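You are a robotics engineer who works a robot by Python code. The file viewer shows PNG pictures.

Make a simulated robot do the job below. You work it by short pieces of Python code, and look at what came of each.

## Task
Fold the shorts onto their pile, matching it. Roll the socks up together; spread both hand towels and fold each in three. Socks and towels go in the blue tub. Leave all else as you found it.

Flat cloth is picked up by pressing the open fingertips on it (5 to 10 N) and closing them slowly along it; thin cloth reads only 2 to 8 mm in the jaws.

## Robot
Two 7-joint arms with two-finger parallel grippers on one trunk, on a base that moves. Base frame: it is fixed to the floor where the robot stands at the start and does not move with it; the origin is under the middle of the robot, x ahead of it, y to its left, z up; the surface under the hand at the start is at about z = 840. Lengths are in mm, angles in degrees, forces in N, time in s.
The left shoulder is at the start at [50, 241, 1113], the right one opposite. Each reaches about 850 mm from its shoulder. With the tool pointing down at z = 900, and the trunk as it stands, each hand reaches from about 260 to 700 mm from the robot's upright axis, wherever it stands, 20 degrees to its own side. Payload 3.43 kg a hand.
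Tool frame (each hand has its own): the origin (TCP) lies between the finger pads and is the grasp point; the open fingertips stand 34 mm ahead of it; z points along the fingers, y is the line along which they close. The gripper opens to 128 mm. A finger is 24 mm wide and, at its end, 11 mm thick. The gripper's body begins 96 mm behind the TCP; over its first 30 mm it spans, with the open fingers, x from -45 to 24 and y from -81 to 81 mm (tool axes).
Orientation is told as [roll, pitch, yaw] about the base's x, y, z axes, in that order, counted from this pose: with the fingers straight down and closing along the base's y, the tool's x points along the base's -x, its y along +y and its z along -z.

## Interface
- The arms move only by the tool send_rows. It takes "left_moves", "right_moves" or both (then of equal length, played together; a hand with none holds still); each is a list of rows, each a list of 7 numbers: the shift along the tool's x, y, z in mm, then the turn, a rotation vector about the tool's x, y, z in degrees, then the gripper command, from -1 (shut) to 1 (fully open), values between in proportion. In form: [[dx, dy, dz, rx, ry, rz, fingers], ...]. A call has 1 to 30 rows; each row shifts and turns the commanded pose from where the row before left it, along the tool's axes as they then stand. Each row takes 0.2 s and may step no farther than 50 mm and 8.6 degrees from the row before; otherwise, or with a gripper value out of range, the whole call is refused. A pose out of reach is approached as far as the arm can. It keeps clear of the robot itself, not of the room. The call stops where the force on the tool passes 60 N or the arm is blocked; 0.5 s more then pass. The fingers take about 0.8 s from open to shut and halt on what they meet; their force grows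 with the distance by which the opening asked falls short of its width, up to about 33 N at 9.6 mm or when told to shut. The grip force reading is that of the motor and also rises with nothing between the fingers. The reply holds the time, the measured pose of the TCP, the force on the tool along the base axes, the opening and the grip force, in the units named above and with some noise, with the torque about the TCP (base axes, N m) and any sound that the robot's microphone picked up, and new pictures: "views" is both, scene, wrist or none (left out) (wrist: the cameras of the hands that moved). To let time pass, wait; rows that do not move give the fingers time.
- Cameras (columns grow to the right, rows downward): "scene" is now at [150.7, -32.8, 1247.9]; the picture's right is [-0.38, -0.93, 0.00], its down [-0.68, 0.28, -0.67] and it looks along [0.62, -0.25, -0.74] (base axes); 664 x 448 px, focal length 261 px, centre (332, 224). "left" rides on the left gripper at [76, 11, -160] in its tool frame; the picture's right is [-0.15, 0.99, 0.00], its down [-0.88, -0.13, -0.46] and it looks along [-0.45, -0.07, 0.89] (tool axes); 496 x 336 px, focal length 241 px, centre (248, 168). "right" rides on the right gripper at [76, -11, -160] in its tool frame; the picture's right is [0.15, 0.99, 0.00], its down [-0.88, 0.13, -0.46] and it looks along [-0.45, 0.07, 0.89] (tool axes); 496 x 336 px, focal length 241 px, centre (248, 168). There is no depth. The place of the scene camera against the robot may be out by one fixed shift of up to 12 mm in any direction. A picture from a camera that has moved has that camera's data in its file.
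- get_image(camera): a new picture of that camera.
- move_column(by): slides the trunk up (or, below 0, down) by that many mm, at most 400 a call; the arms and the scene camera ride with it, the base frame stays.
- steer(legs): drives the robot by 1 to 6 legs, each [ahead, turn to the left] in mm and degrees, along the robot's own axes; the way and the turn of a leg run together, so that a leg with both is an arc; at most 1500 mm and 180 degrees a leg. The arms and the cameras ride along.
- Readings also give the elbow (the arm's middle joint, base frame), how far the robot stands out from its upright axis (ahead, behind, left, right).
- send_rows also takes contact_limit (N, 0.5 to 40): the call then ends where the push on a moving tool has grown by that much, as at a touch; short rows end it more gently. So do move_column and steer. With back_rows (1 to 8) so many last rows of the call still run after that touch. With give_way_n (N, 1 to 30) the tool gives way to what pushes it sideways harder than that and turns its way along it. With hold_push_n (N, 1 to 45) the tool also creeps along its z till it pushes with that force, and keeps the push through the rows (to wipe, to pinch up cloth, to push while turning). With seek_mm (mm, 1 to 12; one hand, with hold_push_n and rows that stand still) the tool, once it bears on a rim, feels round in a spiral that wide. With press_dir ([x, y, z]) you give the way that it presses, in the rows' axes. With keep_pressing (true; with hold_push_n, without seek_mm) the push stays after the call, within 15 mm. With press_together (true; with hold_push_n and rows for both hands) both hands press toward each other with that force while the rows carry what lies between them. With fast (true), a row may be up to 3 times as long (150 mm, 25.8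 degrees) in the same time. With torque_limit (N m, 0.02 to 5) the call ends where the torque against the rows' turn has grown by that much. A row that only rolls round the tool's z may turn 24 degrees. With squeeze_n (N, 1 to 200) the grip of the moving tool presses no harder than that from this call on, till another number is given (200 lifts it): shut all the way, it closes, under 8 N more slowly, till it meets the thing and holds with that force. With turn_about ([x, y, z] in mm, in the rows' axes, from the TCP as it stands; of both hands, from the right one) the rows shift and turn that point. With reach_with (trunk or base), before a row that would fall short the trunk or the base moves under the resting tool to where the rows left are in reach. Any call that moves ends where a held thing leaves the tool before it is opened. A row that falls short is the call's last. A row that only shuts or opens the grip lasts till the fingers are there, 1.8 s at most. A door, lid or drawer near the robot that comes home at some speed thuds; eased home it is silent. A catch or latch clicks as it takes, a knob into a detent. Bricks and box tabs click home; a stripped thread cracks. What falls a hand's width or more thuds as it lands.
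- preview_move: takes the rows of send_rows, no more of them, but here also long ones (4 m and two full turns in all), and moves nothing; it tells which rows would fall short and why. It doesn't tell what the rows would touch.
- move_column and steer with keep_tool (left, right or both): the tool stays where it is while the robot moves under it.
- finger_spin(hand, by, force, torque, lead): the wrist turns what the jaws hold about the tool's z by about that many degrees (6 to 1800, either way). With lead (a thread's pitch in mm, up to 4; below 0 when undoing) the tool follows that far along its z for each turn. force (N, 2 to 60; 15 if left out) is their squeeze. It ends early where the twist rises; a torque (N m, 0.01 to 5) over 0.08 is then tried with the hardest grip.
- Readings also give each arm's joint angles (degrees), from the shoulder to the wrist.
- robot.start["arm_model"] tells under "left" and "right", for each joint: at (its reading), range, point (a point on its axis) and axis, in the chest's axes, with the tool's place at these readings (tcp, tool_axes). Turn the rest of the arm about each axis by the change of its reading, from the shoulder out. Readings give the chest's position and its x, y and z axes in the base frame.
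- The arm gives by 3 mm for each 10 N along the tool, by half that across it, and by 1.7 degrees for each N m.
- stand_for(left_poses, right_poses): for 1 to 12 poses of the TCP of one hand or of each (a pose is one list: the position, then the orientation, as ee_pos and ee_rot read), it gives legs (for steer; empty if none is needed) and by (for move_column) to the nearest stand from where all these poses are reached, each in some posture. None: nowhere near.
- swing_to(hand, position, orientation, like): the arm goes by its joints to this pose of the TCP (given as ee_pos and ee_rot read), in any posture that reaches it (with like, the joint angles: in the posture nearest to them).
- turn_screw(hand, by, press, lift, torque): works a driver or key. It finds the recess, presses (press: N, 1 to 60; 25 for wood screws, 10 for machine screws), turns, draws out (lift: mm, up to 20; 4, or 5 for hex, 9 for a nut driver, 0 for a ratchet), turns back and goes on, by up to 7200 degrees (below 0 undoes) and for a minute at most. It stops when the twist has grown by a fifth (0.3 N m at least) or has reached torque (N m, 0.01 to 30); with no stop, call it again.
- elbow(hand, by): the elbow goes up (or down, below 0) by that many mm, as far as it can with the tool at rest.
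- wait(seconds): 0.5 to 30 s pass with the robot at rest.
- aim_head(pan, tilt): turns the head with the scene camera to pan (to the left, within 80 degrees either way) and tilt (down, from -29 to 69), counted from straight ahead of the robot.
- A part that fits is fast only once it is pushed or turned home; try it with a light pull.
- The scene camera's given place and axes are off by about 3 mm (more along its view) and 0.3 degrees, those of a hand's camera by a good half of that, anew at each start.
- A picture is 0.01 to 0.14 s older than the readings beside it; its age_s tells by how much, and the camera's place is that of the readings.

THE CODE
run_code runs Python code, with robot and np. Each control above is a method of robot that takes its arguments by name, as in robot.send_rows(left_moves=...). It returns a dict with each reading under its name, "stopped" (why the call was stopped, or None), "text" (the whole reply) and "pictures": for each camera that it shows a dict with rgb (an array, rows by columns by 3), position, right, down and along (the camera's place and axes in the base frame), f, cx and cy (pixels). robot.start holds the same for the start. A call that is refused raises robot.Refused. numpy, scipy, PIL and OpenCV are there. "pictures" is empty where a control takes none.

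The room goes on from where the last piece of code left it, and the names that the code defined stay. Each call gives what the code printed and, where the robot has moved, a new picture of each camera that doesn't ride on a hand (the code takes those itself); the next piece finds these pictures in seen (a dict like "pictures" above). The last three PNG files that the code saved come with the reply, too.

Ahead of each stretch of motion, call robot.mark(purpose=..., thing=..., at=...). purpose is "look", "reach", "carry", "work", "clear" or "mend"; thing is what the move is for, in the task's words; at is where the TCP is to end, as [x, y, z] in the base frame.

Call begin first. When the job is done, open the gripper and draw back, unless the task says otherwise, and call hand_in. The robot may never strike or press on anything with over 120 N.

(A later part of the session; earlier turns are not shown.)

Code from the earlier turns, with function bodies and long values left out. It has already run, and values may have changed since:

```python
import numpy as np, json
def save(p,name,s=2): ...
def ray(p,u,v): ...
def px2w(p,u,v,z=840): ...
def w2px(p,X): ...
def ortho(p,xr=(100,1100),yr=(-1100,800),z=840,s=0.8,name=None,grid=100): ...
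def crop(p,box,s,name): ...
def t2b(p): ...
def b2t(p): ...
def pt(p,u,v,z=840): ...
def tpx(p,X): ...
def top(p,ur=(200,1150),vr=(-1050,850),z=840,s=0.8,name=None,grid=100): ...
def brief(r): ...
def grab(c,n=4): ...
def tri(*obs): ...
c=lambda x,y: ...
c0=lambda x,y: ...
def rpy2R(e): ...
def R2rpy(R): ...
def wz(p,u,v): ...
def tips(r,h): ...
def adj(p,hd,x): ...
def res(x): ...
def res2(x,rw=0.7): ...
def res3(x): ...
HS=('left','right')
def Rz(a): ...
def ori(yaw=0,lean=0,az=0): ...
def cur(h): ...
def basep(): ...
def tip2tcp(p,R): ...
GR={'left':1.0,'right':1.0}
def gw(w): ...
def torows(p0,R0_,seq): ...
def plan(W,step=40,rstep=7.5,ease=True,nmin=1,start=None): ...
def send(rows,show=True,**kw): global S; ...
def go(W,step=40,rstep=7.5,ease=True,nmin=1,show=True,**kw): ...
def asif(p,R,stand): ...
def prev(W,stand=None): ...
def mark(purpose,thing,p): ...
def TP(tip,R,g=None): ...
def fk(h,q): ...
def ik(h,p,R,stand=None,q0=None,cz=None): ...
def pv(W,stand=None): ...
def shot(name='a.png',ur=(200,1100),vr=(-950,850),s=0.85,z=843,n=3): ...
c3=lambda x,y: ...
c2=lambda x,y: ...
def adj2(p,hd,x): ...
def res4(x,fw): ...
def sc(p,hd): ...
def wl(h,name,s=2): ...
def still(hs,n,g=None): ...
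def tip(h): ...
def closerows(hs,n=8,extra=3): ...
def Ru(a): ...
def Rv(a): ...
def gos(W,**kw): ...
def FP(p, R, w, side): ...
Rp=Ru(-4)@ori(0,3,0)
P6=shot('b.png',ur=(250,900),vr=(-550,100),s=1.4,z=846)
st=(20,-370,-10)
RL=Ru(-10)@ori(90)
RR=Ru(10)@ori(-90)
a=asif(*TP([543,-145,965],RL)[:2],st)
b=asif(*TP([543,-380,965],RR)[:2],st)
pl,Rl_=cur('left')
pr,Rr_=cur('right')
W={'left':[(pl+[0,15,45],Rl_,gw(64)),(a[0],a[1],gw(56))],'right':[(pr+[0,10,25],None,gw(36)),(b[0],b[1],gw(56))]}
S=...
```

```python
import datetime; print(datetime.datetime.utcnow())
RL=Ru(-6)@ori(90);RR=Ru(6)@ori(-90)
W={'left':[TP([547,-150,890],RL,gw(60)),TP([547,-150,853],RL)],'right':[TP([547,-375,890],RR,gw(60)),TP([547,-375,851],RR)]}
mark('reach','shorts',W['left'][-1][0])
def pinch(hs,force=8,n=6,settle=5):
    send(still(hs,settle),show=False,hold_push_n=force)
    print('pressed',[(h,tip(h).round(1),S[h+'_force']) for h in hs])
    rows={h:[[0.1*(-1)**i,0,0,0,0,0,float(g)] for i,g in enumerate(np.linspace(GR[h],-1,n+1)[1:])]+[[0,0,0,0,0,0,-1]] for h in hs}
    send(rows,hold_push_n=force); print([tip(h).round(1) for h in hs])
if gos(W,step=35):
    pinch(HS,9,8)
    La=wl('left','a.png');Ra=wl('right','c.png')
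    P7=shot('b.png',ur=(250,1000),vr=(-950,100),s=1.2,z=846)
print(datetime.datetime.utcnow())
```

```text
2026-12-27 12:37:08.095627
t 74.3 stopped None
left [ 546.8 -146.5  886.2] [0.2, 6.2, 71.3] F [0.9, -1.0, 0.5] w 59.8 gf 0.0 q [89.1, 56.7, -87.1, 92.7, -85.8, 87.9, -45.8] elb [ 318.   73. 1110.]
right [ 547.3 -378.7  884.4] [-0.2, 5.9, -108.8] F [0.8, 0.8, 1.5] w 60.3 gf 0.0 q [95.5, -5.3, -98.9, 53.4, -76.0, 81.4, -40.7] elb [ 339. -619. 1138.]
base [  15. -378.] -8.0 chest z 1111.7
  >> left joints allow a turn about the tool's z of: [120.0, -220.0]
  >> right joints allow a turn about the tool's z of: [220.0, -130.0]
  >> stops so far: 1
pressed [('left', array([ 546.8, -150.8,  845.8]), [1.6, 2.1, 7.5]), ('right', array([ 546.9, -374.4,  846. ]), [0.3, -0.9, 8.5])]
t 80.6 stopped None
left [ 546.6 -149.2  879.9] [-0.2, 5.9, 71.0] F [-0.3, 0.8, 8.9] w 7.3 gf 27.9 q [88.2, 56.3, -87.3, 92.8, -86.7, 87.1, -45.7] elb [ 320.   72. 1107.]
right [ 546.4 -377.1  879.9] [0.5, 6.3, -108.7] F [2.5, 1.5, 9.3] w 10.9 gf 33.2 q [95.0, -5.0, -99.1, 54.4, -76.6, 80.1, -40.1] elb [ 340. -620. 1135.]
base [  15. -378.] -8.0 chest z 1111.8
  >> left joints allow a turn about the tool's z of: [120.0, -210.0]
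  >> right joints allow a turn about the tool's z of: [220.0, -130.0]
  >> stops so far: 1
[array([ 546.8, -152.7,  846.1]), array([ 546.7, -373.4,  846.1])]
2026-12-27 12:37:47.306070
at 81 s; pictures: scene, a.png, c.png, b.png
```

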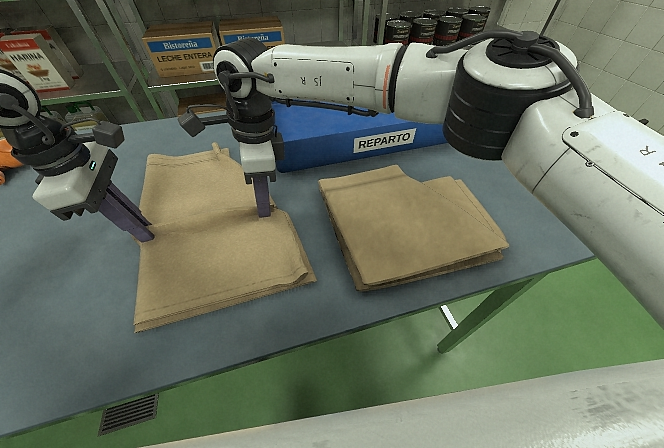

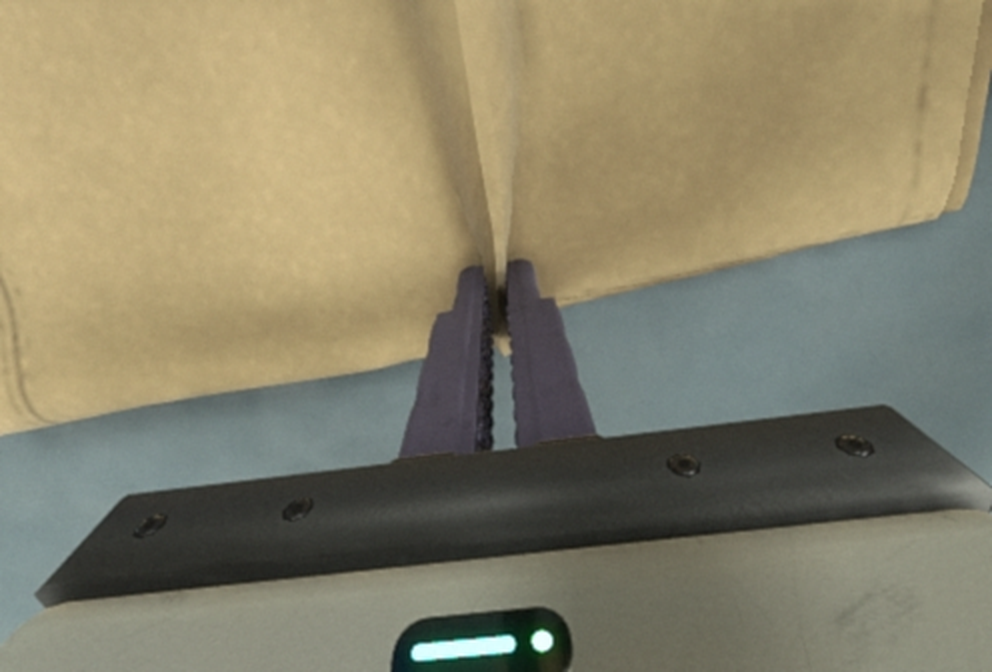

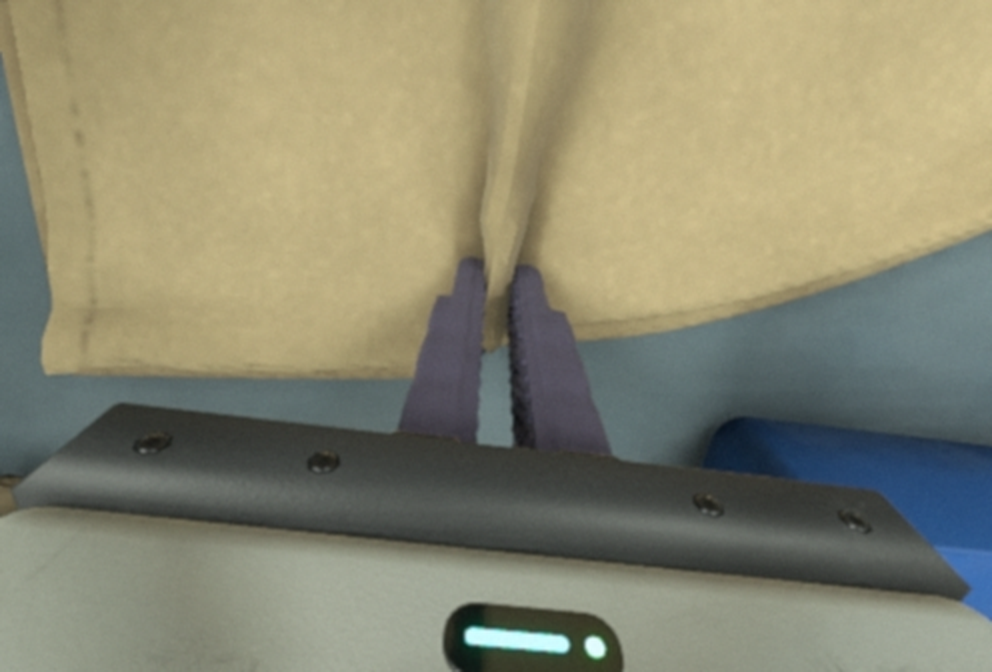

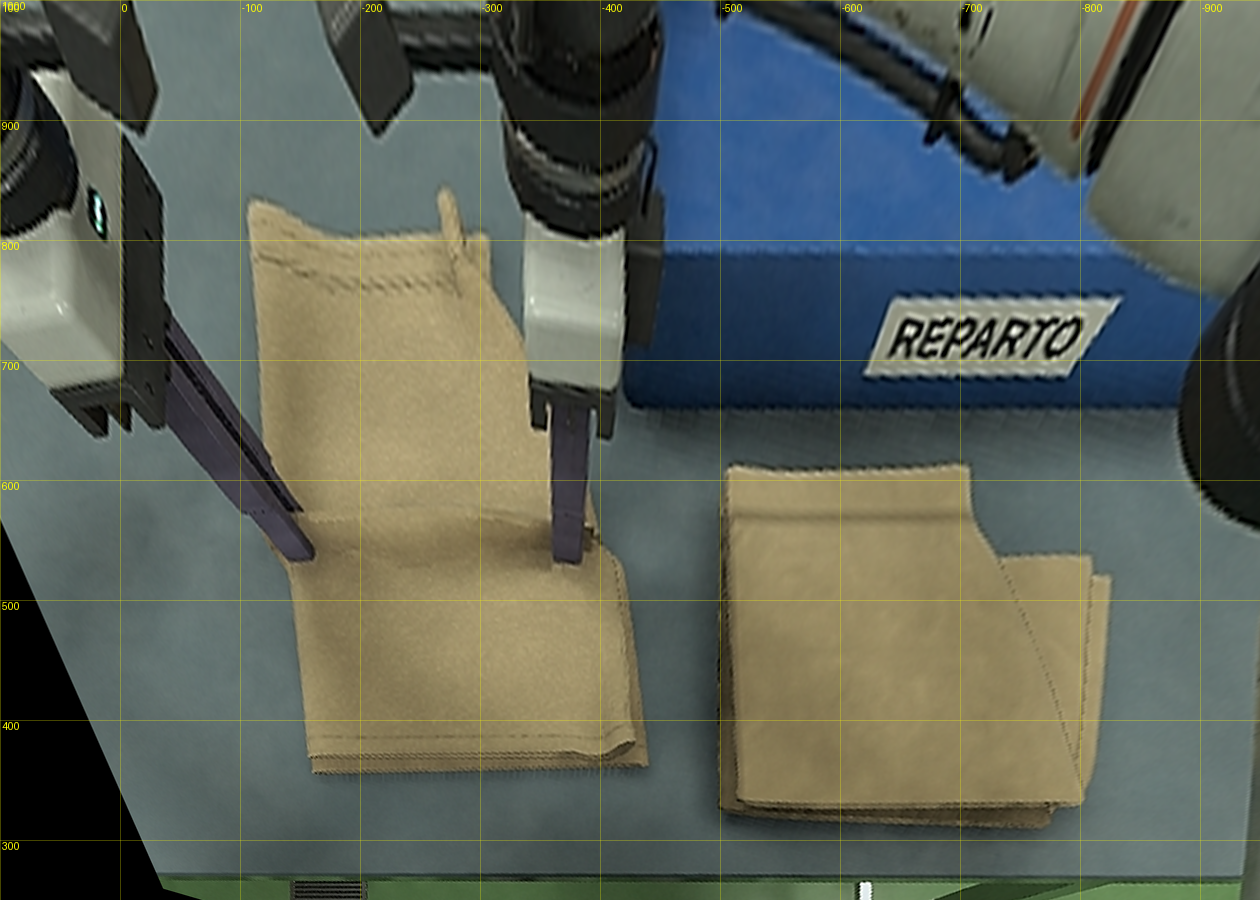

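```python
W={'left':[TP([547,-150,950],RL)],'right':[TP([547,-376,950],RR)]}
mark('carry','shorts',[547,-150,1160])
gos(W,step=25)
P7=sc(grab('scene'),S['robot x, y, heading'][2]);crop(P7,(40,60,380,360),4,'a.png'); La=wl('left','b.png');Ra=wl('right','c.png')
```

```text
t 82.2 stopped None
left [ 547.3 -145.4  977.4] [0.1, 6.0, 71.6] F [-0.4, -1.1, -3.9] w 7.0 gf 27.2 q [97.2, 54.8, -82.0, 89.6, -81.4, 99.7, -45.0] elb [ 323.   66. 1139.]
right [ 549.  -378.5  978.6] [-0.8, 5.8, -108.8] F [1.3, 1.9, -2.1] w 10.1 gf 32.5 q [103.6, -7.6, -93.8, 46.8, -71.8, 91.4, -43.3] elb [ 333. -605. 1182.]
base [  15. -378.] -8.0 chest z 1111.7
  >> left joints allow a turn about the tool's z of: [120.0, -220.0]
  >> right joints allow a turn about the tool's z of: [220.0, -130.0]
  >> stops so far: 1
at 82 s; pictures: scene, a.png, b.png, c.png
```

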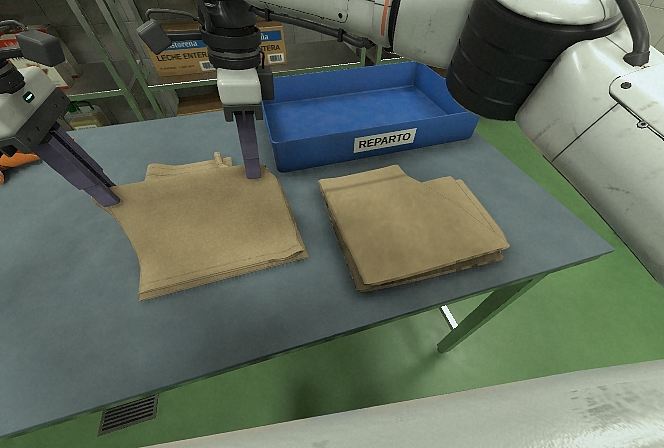

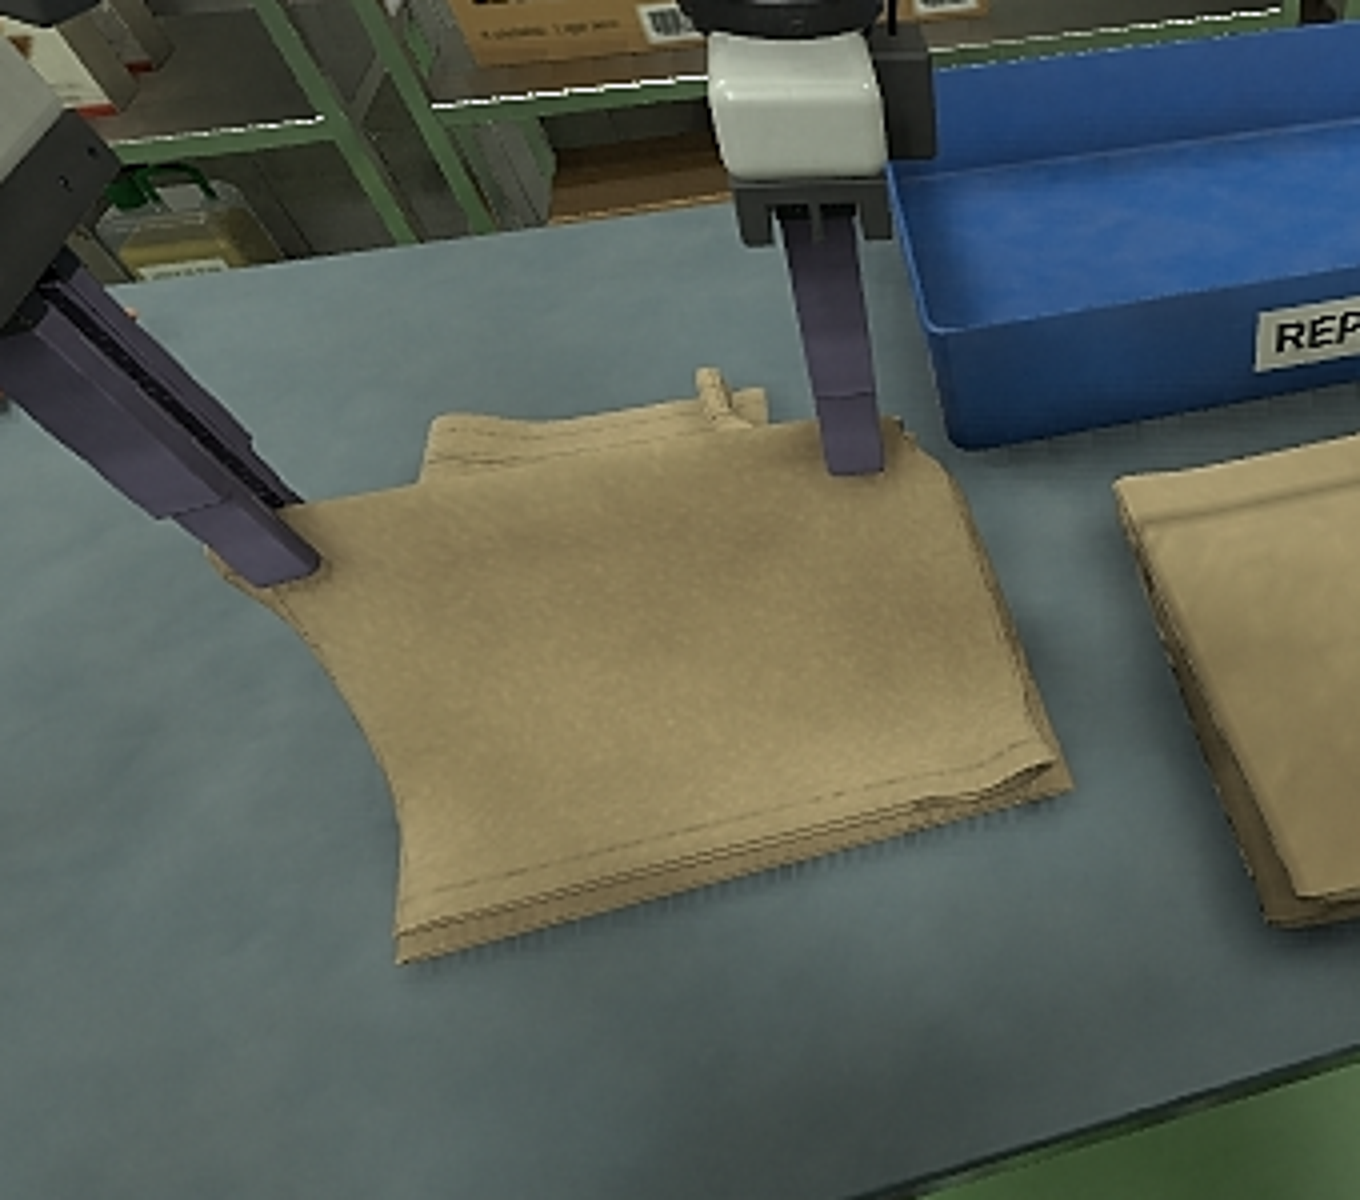

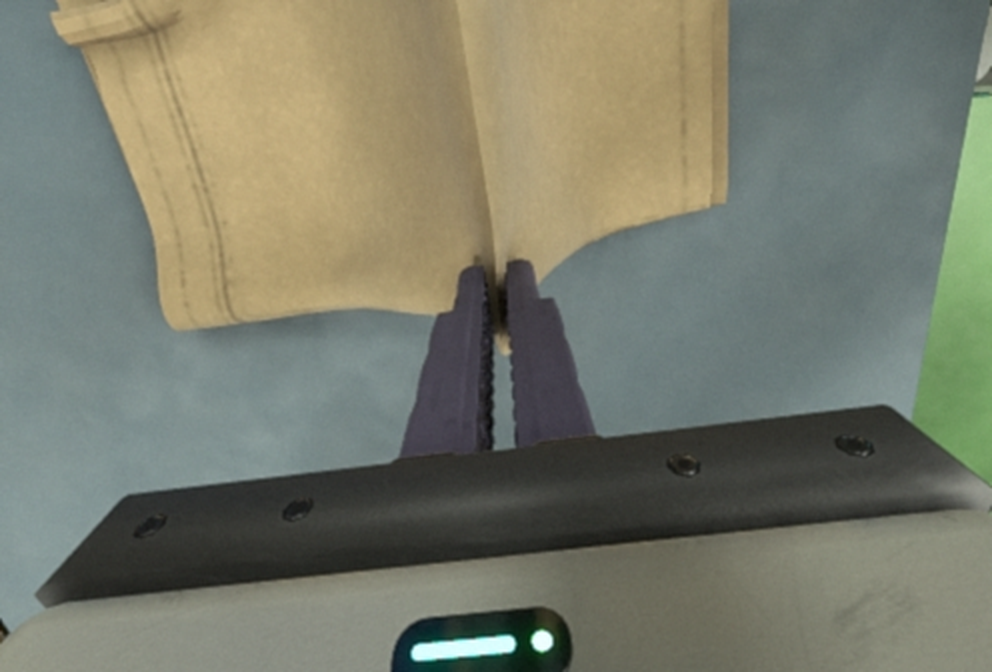

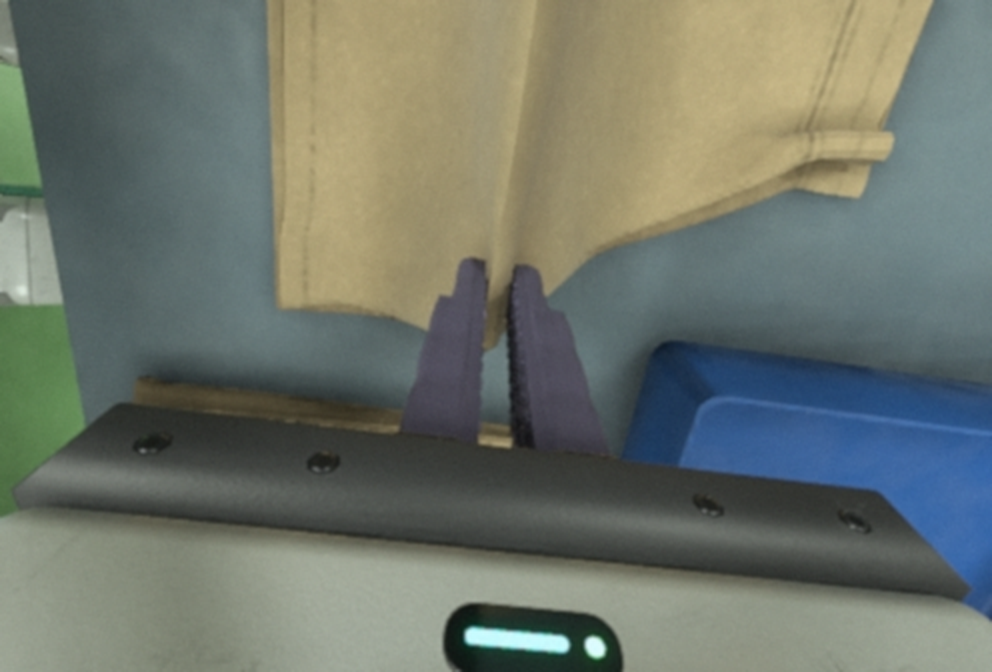

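```python
def LR(u,z,ln,vl=-541,vr=-767,ru=6):
    return {'left':TP([u,vl,z],Rv(-ln)@Ru(-ru)@ori(90)),'right':TP([u,vr,z],Rv(-ln)@Ru(ru)@ori(-90))}
def cat(*Ls): return {h:[L[h] for L in Ls] for h in Ls[0]}
for st in[(-70,-360,-20),(-100,-355,-22),(-60,-362,-26)]:
    for ln in(40,50):
        W=cat(LR(600,1135,ln,-300,-526),LR(615,1125,ln),LR(535,1042,ln),LR(440,955,ln),LR(348,878,ln))
        print(st,ln,pv(W,st)[:260])
```

```text
(-70, -360, -20) 40 right hand would fall short: row 2 (row 2: the arm is stretched; short by 20.0 mm and 0.0 degrees; another posture of the arm reaches the last pose; with reach_with the robot looks for a place from which the rows are in reach)
(-70, -360, -20) 50 every row is in reach
(-100, -355, -22) 40 left hand would fall short: row 2 (row 2: the arm would meet the other arm; short by 17.0 mm and 0.0 degrees; another posture of the arm reaches the last pose; with reach_with the robot looks for a place from which the rows are in reach)
right hand would fall 
(-100, -355, -22) 50 right hand would fall short: row 2 (row 2: the arm is stretched; short by 8.0 mm and 0.0 degrees; another posture of the arm reaches the last pose; with reach_with the robot looks for a place from which the rows are in reach)
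(-60, -362, -26) 40 right hand would fall short: row 2 (row 2: the arm is stretched; short by 71.0 mm and 0.0 degrees; another posture of the arm reaches the last pose; with reach_with the robot looks for a place from which the rows are in reach)
(-60, -362, -26) 50 every row is in reach
at 82 s; pictures: scene
```

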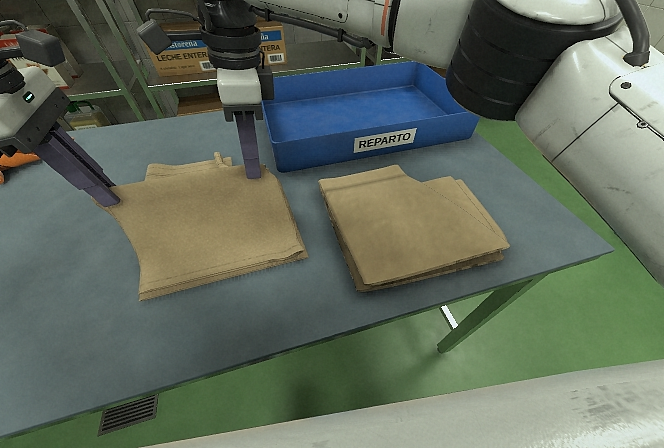

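```python
W=cat(LR(552,1050,18,-150,-376),LR(585,1140,45,-160,-386))
mark('carry','shorts',LR(612,1128,50)['left'][0])
if gos(W,step=35):
    S=robot.steer(legs=[[-87,-12]]); brief(S)
    P7=sc(grab('scene'),S['robot x, y, heading'][2]);save(P7,'a.png')
    print(tip('left'),tip('right'))
    print(pv(cat(LR(612,1132,50),LR(535,1042,50),LR(440,955,50),LR(348,878,50))))
    gos(cat(LR(612,1132,50)),step=32)
    P7=sc(grab('scene'),S['robot x, y, heading'][2]);save(P7,'a.png');La=wl('left','b.png');Ra=wl('right','c.png')
```

```text
t 84.3 stopped None
left [ 561.7 -155.7 1164.2] [-44.9, 4.3, 66.7] F [-0.1, -2.5, -4.8] w 6.8 gf 26.1 q [111.7, 63.1, -71.7, 112.9, -100.2, 91.1, -36.4] elb [ 278.   99. 1176.]
right [ 559.7 -389.6 1163.4] [45.4, 4.3, -104.5] F [1.5, 3.0, -3.0] w 10.1 gf 33.8 q [126.4, 9.1, -93.8, 86.5, -94.9, 73.1, -18.3] elb [ 273. -688. 1294.]
base [  15. -378.] -8.0 chest z 1111.5
  >> left joints allow a turn about the tool's z of: [130.0, -210.0]
  >> right joints allow a turn about the tool's z of: [190.0, -150.0]
  >> stops so far: 1
t 85.8 stopped None
left [ 511.4 -251.8 1164.1] [-45.0, 4.3, 54.8] F [-0.3, -2.9, -2.5] w 6.8 gf 26.3 q [111.6, 63.2, -71.7, 113.0, -100.3, 91.1, -36.3] elb [ 286.   55. 1175.]
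right [ 461.1 -480.3 1163.6] [45.2, 4.3, -116.5] F [2.4, 1.1, -1.5] w 10.1 gf 33.4 q [126.4, 9.1, -93.7, 86.5, -94.8, 73.2, -18.3] elb [ 120. -713. 1294.]
base [ -63. -355.] -19.8 chest z 1111.5
  >> stops so far: 1
[ 533.99170054 -260.33312528 1140.12604342] [ 485.24254199 -481.78361264 1139.7098742 ]
every row is in reach
t 89.5 stopped None
left [ 585.3 -537.7 1153.2] [-49.6, 3.9, 66.5] F [0.7, -1.7, -3.8] w 6.8 gf 26.1 q [109.5, 6.3, -83.4, 63.4, -122.7, 87.5, -18.6] elb [ 339. -233. 1217.]
right [ 586.  -769.9 1153.5] [50.4, 3.8, -104.0] F [0.8, 2.2, -2.4] w 10.1 gf 32.6 q [107.7, 22.9, -85.5, 44.9, -82.1, 59.2, -90.1] elb [ 123. -792. 1202.]
base [ -64. -355.] -19.8 chest z 1111.5
  >> left joints allow a turn about the tool's z of: [160.0, -210.0]
  >> right joints allow a turn about the tool's z of: [260.0, -80.0]
  >> stops so far: 1
at 91 s; pictures: scene, a.png, b.png, c.png
```

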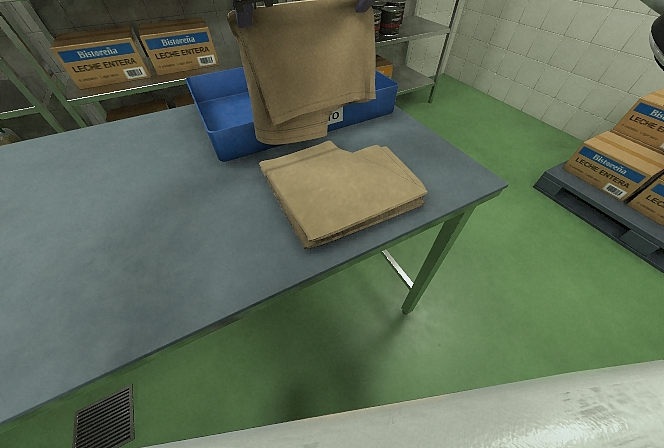

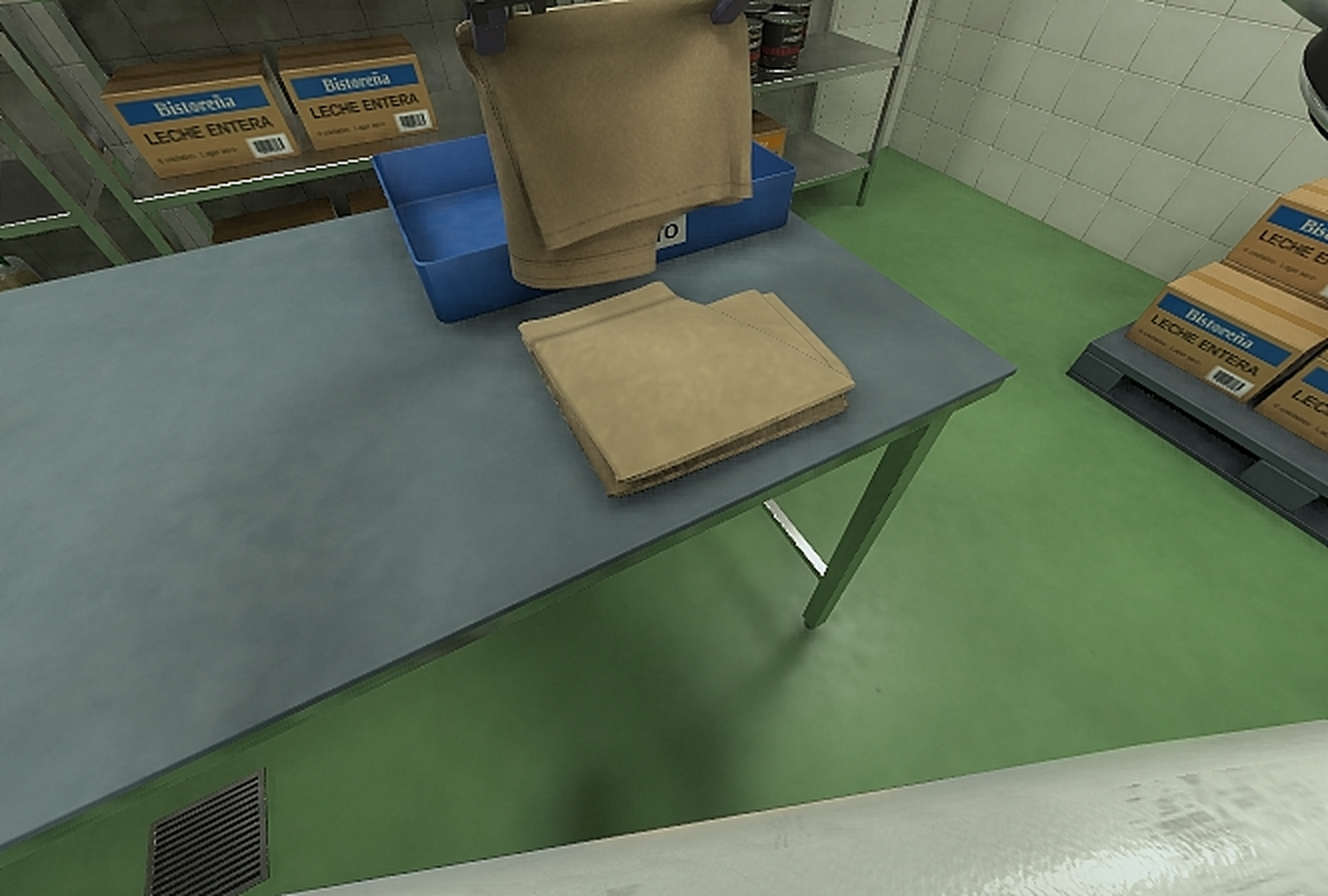

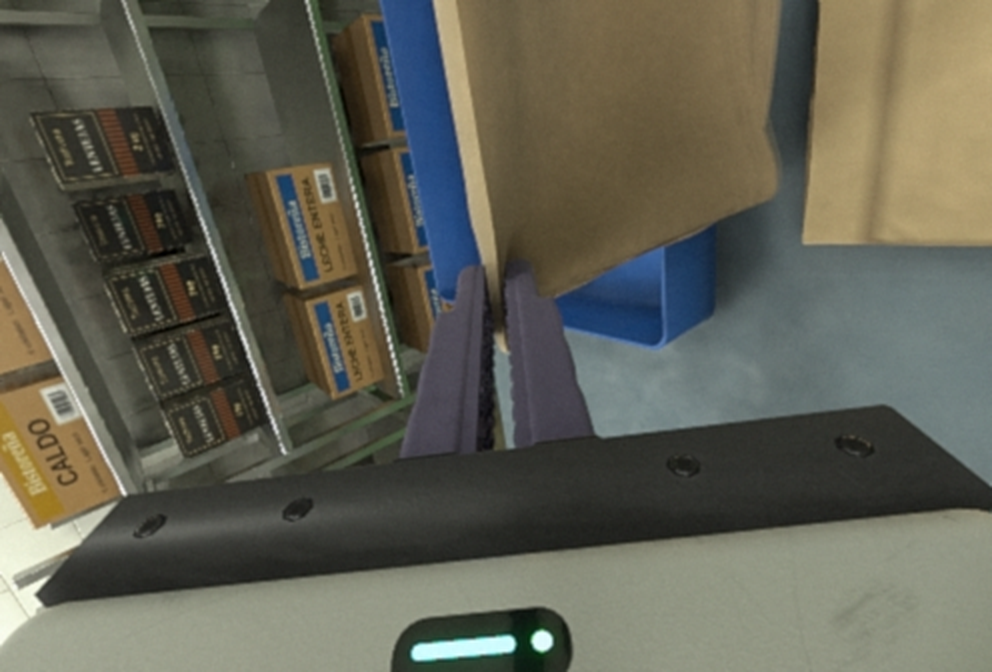

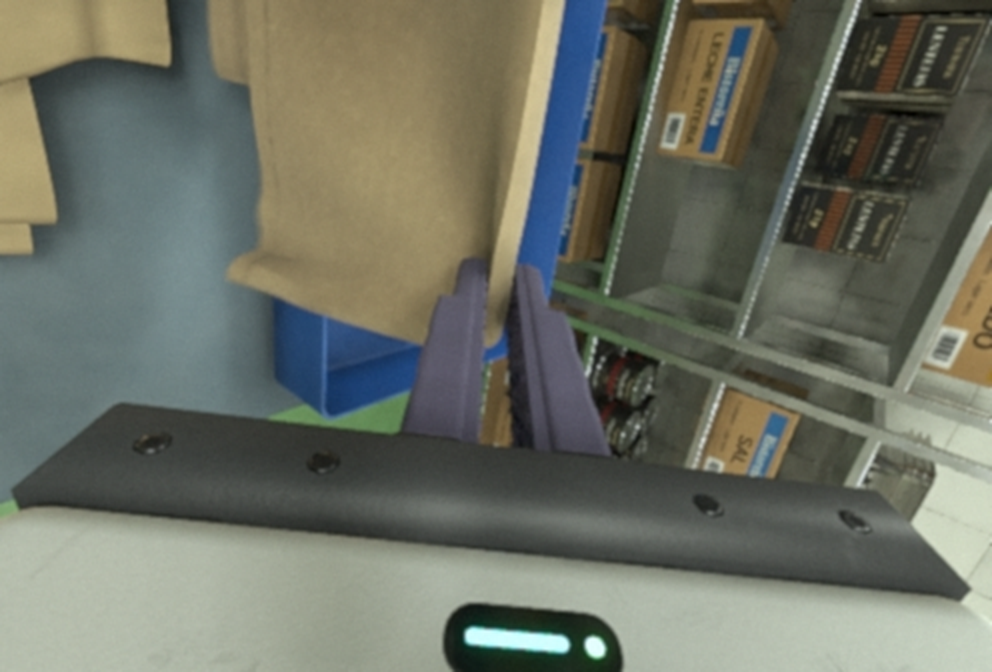

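```python
h2=lambda p,x,y:(p,x/2,y/2)
print('pile FL',tri(h2(La,806,243),h2(P7,519,326)),pt(La,403,121.5,862).round(),pt(P7,259.5,163,862).round())
print('pile FR',tri(h2(Ra,168,66),h2(P7,663,282)),pt(Ra,84,33,862).round(),pt(P7,331.5,141,862).round())
print('pile near',pt(P7,620/2,479/2,862).round(),pt(P7,854/2,384/2,862).round())
print('waist end R',tri(h2(Ra,215,75),h2(P7,655,271)))
print('hem R',tri(h2(Ra,228,273),h2(P7,752,197)))
print('hem L',tri(h2(La,777,193),h2(P7,548,248)))
print(tip('left'),tip('right'))
```

```text
pile FL (array([ 585.9, -500.6,  865. ]), [1.9, 1.9]) [ 586. -502.  862.] [ 592. -500.  862.]
pile FR (array([ 587.9, -692.3,  865.2]), [0.2, 0.2]) [ 589. -692.  862.] [ 592. -695.  862.]
pile near [ 331. -511.  862.] [ 326. -784.  862.]
waist end R (array([ 614.3, -693. ,  867.1]), [1.5, 1.5])
hem R (array([ 577.6, -806.1,  953.6]), [3.7, 3.7])
hem L (array([ 570.8, -549.6,  957.5]), [2.6, 2.6])
[ 610.97901527 -541.27907407 1131.21495277] [ 611.97127599 -766.30993956 1131.87523184]
at 91 s; pictures: none, as the robot has not moved
```

```python
mark('carry','shorts',LR(347,880,50)['left'][0])
gos(cat(LR(590,1095,50),LR(568,1047,50),LR(515,1023,50),LR(480,996,50)),step=22)
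P7=sc(grab('scene'),S['robot x, y, heading'][2]);crop(P7,(180,0,480,280),4,'a.png');La=wl('left','b.png');Ra=wl('right','c.png')
```

```text
t 93.7 stopped None
left [ 456.1 -537.4 1017.3] [-50.5, 4.0, 66.5] F [1.0, -2.1, -0.5] w 6.8 gf 25.7 q [99.7, 9.3, -90.2, 98.8, -130.3, 98.8, 12.6] elb [ 357. -223. 1165.]
right [ 453.6 -770.2 1018.8] [50.0, 4.1, -104.1] F [2.4, 1.6, -0.6] w 10.1 gf 32.6 q [100.9, 55.2, -94.2, 98.0, -98.9, 45.7, -64.0] elb [  -9. -894. 1148.]
base [ -64. -355.] -19.8 chest z 1112.3
  >> left joints allow a turn about the tool's z of: [200.0, -180.0]
  >> right joints allow a turn about the tool's z of: [240.0, -110.0]
  >> stops so far: 1
at 94 s; pictures: scene, a.png, b.png, c.png
```

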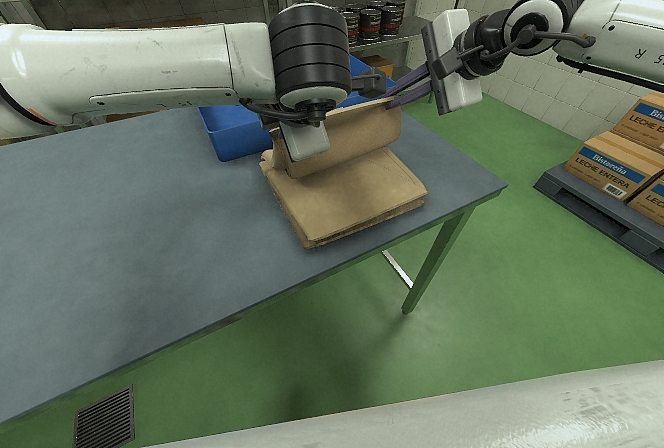

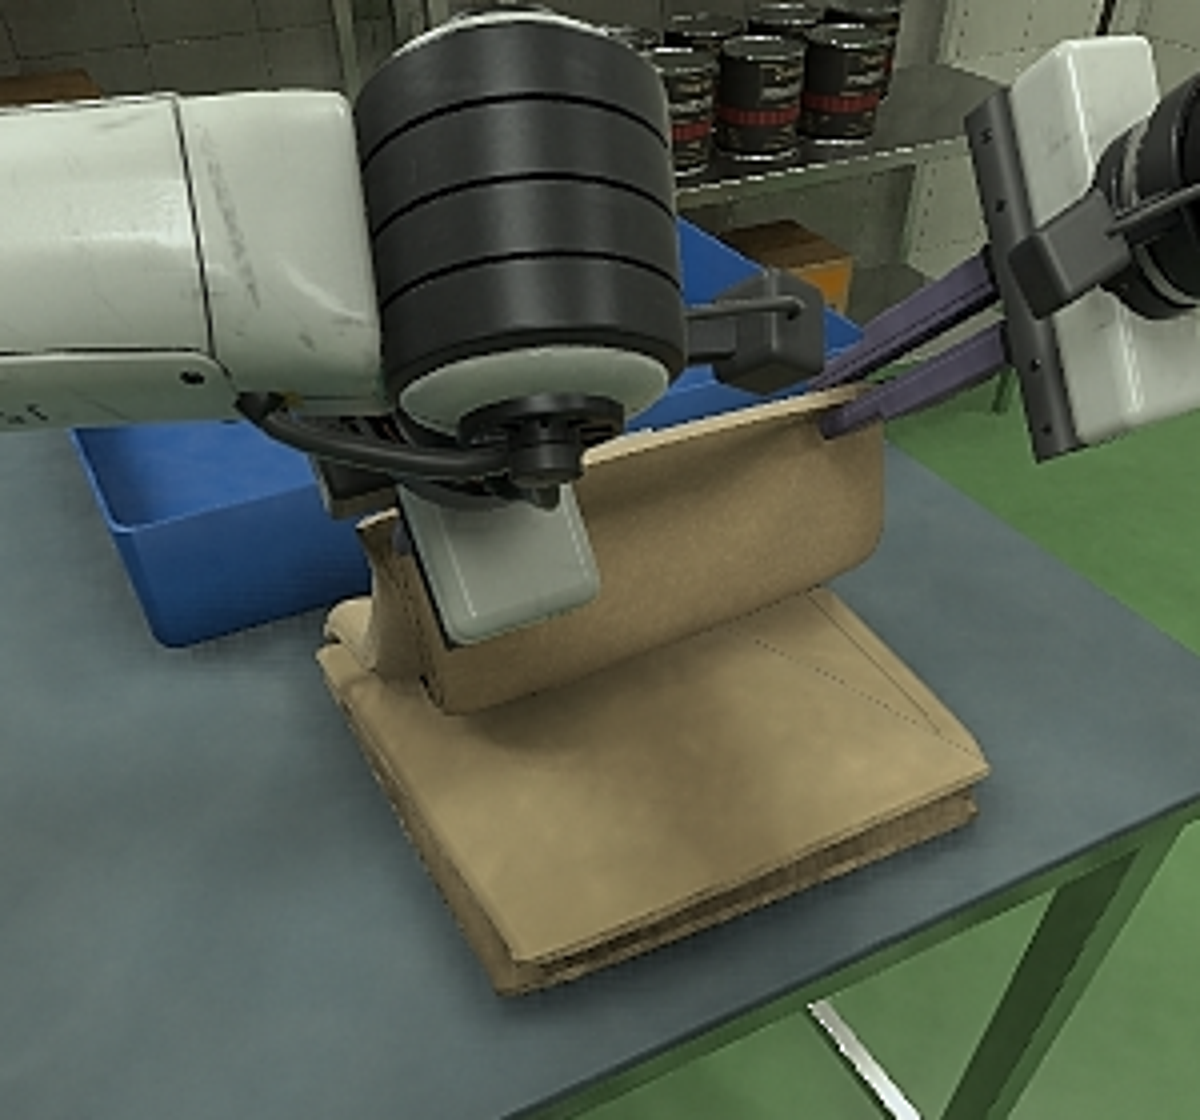

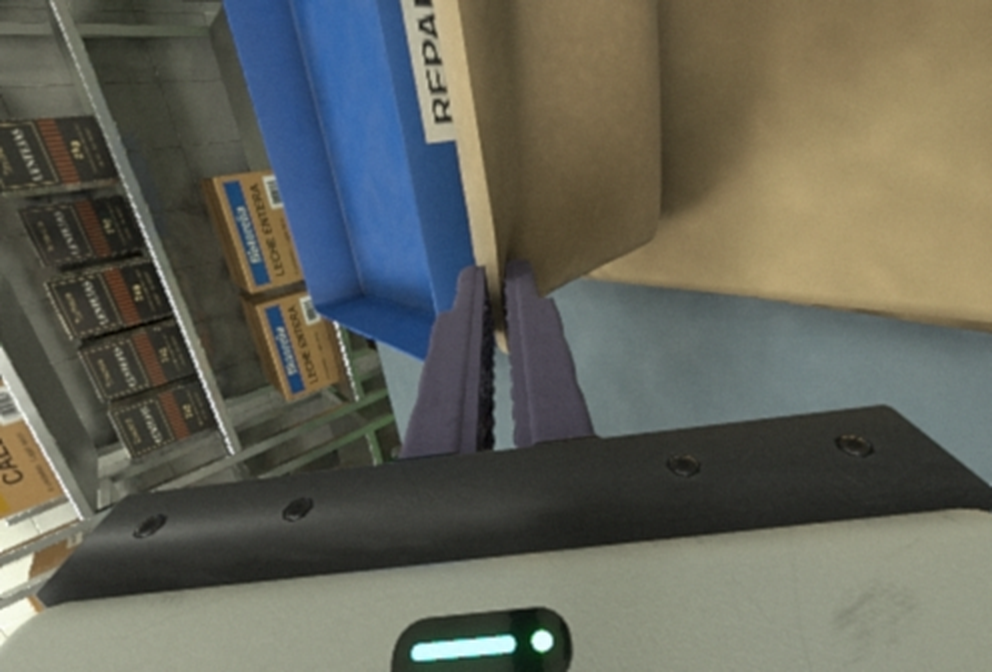

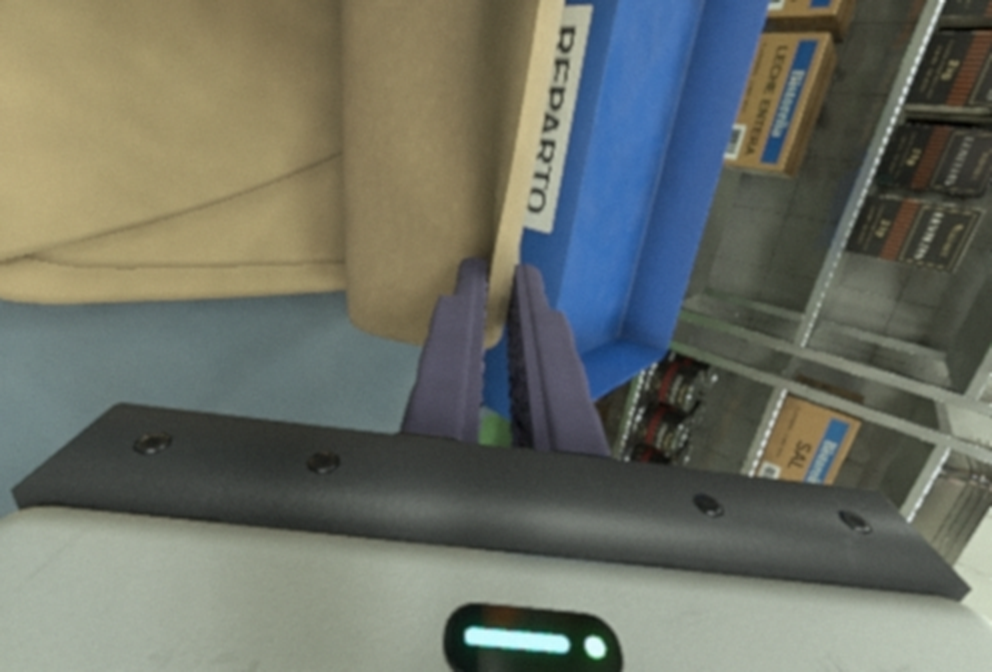

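```python
gos(cat(LR(420,948,50),LR(375,908,52),LR(349,883,54)),step=22)
P7=sc(grab('scene'),S['robot x, y, heading'][2]);crop(P7,(200,80,500,300),4,'a.png');La=wl('left','b.png');Ra=wl('right','c.png')
```

```text
t 96.4 stopped None
left [ 323.5 -537.9  903.9] [-55.0, 3.4, 66.5] F [5.2, -3.8, 3.9] w 6.8 gf 25.5 q [101.9, -9.5, -110.9, 110.4, -126.6, 103.3, 48.6] elb [ 316. -314. 1166.]
right [ 321.8 -769.8  903.4] [54.5, 3.3, -104.0] F [4.5, 0.1, 2.2] w 9.9 gf 32.3 q [87.8, 80.0, -102.5, 125.9, -132.6, 29.8, -44.3] elb [-140. -908. 1104.]
base [ -64. -354.] -19.8 chest z 1110.7
  >> left joints allow a turn about the tool's z of: [80.0, -130.0]
  >> right joints allow a turn about the tool's z of: [220.0, -140.0]
  >> stops so far: 1
at 96 s; pictures: scene, a.png, b.png, c.png
```

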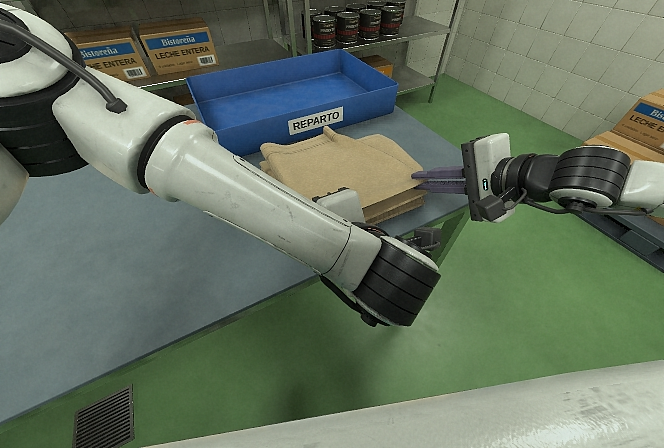

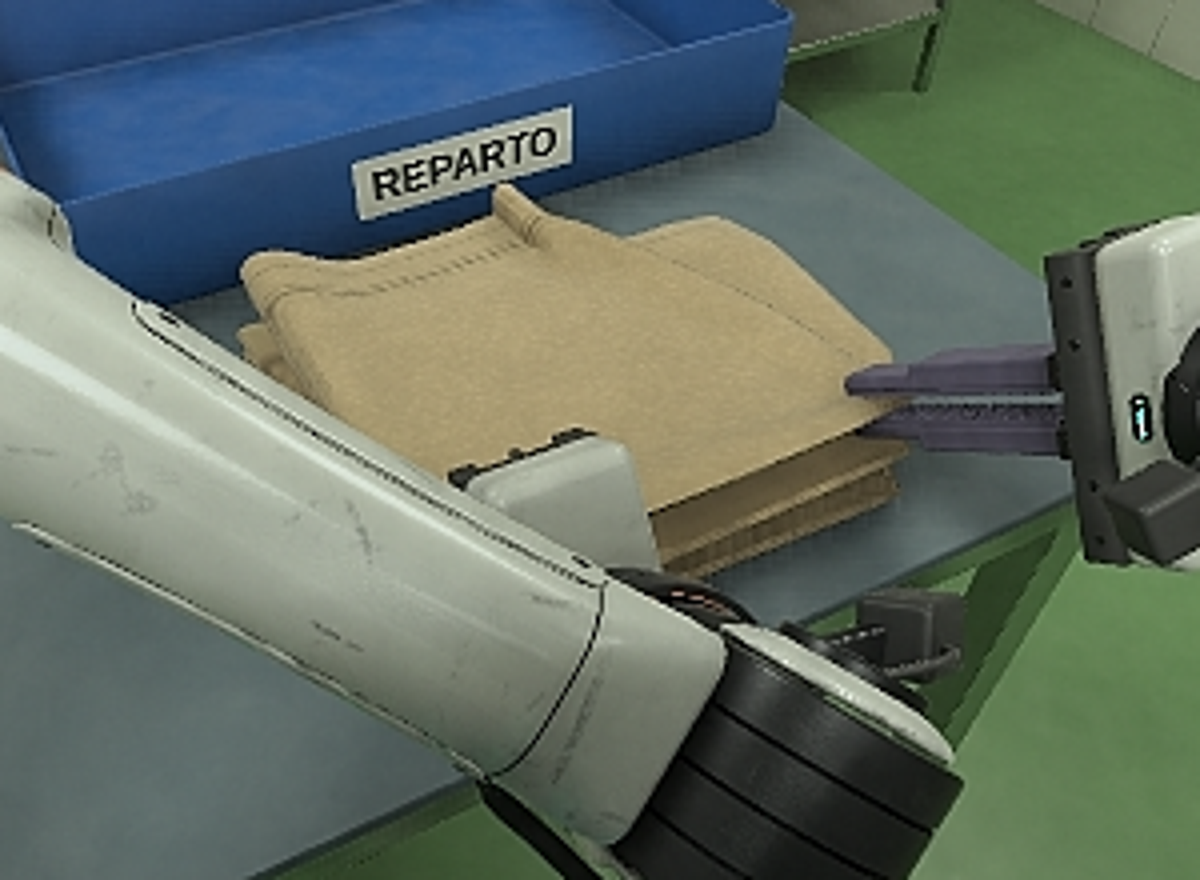

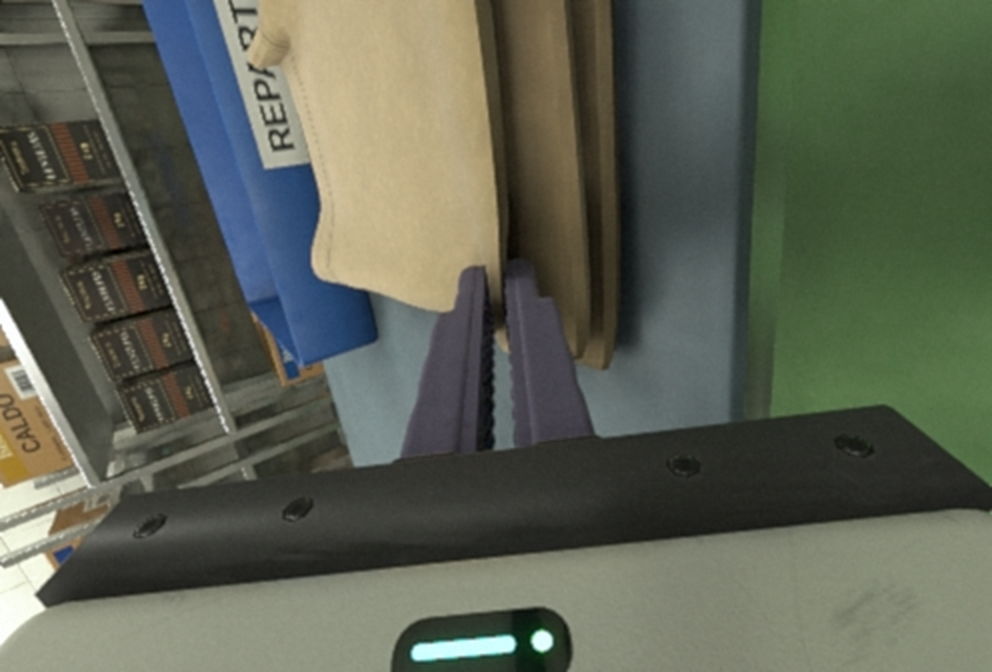

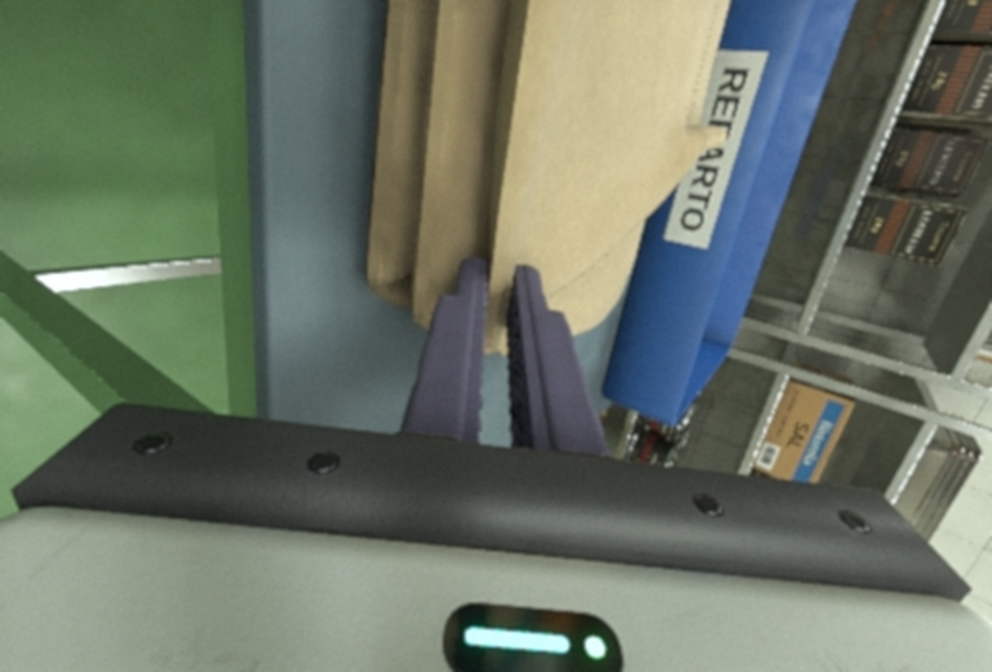

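```python
c4=lambda x,y:(P7,200+x/4,80+y/4)
print('waist L',tri(c4(245,262),h2(La,318,272)),'waist mid',pt(*c4(420,240),874).round(),'hem R',pt(*c4(720,218),868).round())
def wg(L,g): return {h:(L[h][0],L[h][1],g) for h in L}
W=cat(wg(LR(343,883,54),gw(7)),wg(LR(342,885,54),gw(24)),wg(LR(305,892,46),gw(26)),wg(LR(290,965,15,-530,-770),gw(60)))
print(pv(W))
```

```text
waist L (array([ 607.5, -518.6,  897.2]), [3.2, 3.2]) waist mid [ 611. -628.  874.] hem R [ 549. -817.  868.]
every row is in reach
at 96 s; pictures: scene
```

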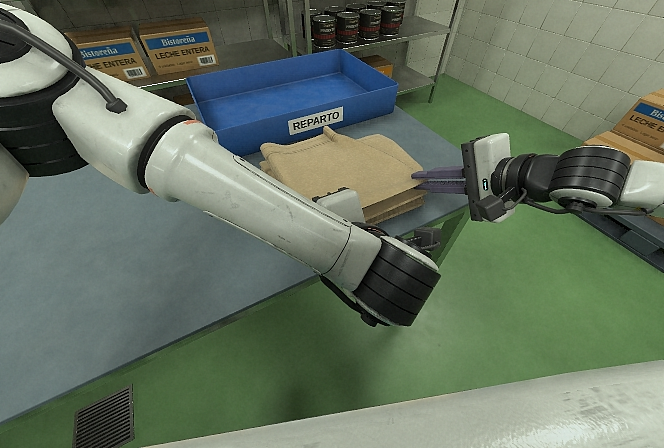

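```python
A=dict(vl=-533,vr=-759)
gos(cat(LR(339,883,54,**A)),step=8,show=False)
W=cat(wg(LR(338,885,54,**A),gw(24)),wg(LR(337,885,54,**A),gw(24)),wg(LR(300,893,46,**A),gw(26)),wg(LR(295,975,12,-500,-760),gw(60)))
mark('clear','shorts',W['left'][-1][0])
send({h:[[0,0,0,0,0,0,gw(24)]] for h in HS},show=False)
gos({h:W[h][2:] for h in HS},step=25)
P7=shot('b.png',ur=(250,700),vr=(-900,-400),s=2,z=874);crop(P7,(200,80,500,300),4,'a.png');Ra=wl('right','c.png')
```

```text
t 101.3 stopped None
left [ 287.6 -495.5 1002.5] [-10.7, 5.3, 69.9] F [0.5, 0.0, -1.7] w 60.3 gf 0.1 q [105.2, 13.8, -82.1, 107.3, -84.3, 95.7, 23.4] elb [ 355. -196. 1195.]
right [ 287.1 -763.9 1004.6] [11.3, 5.7, -107.7] F [0.2, 0.8, -0.1] w 60.6 gf 0.1 q [109.4, 58.3, -92.4, 102.7, -76.4, 88.8, -64.9] elb [ -32. -896. 1171.]
base [ -64. -355.] -19.8 chest z 1111.7
  >> left joints allow a turn about the tool's z of: [190.0, -150.0]
  >> right joints allow a turn about the tool's z of: [240.0, -100.0]
  >> stops so far: 1
at 101 s; pictures: scene, b.png, a.png, c.png
```

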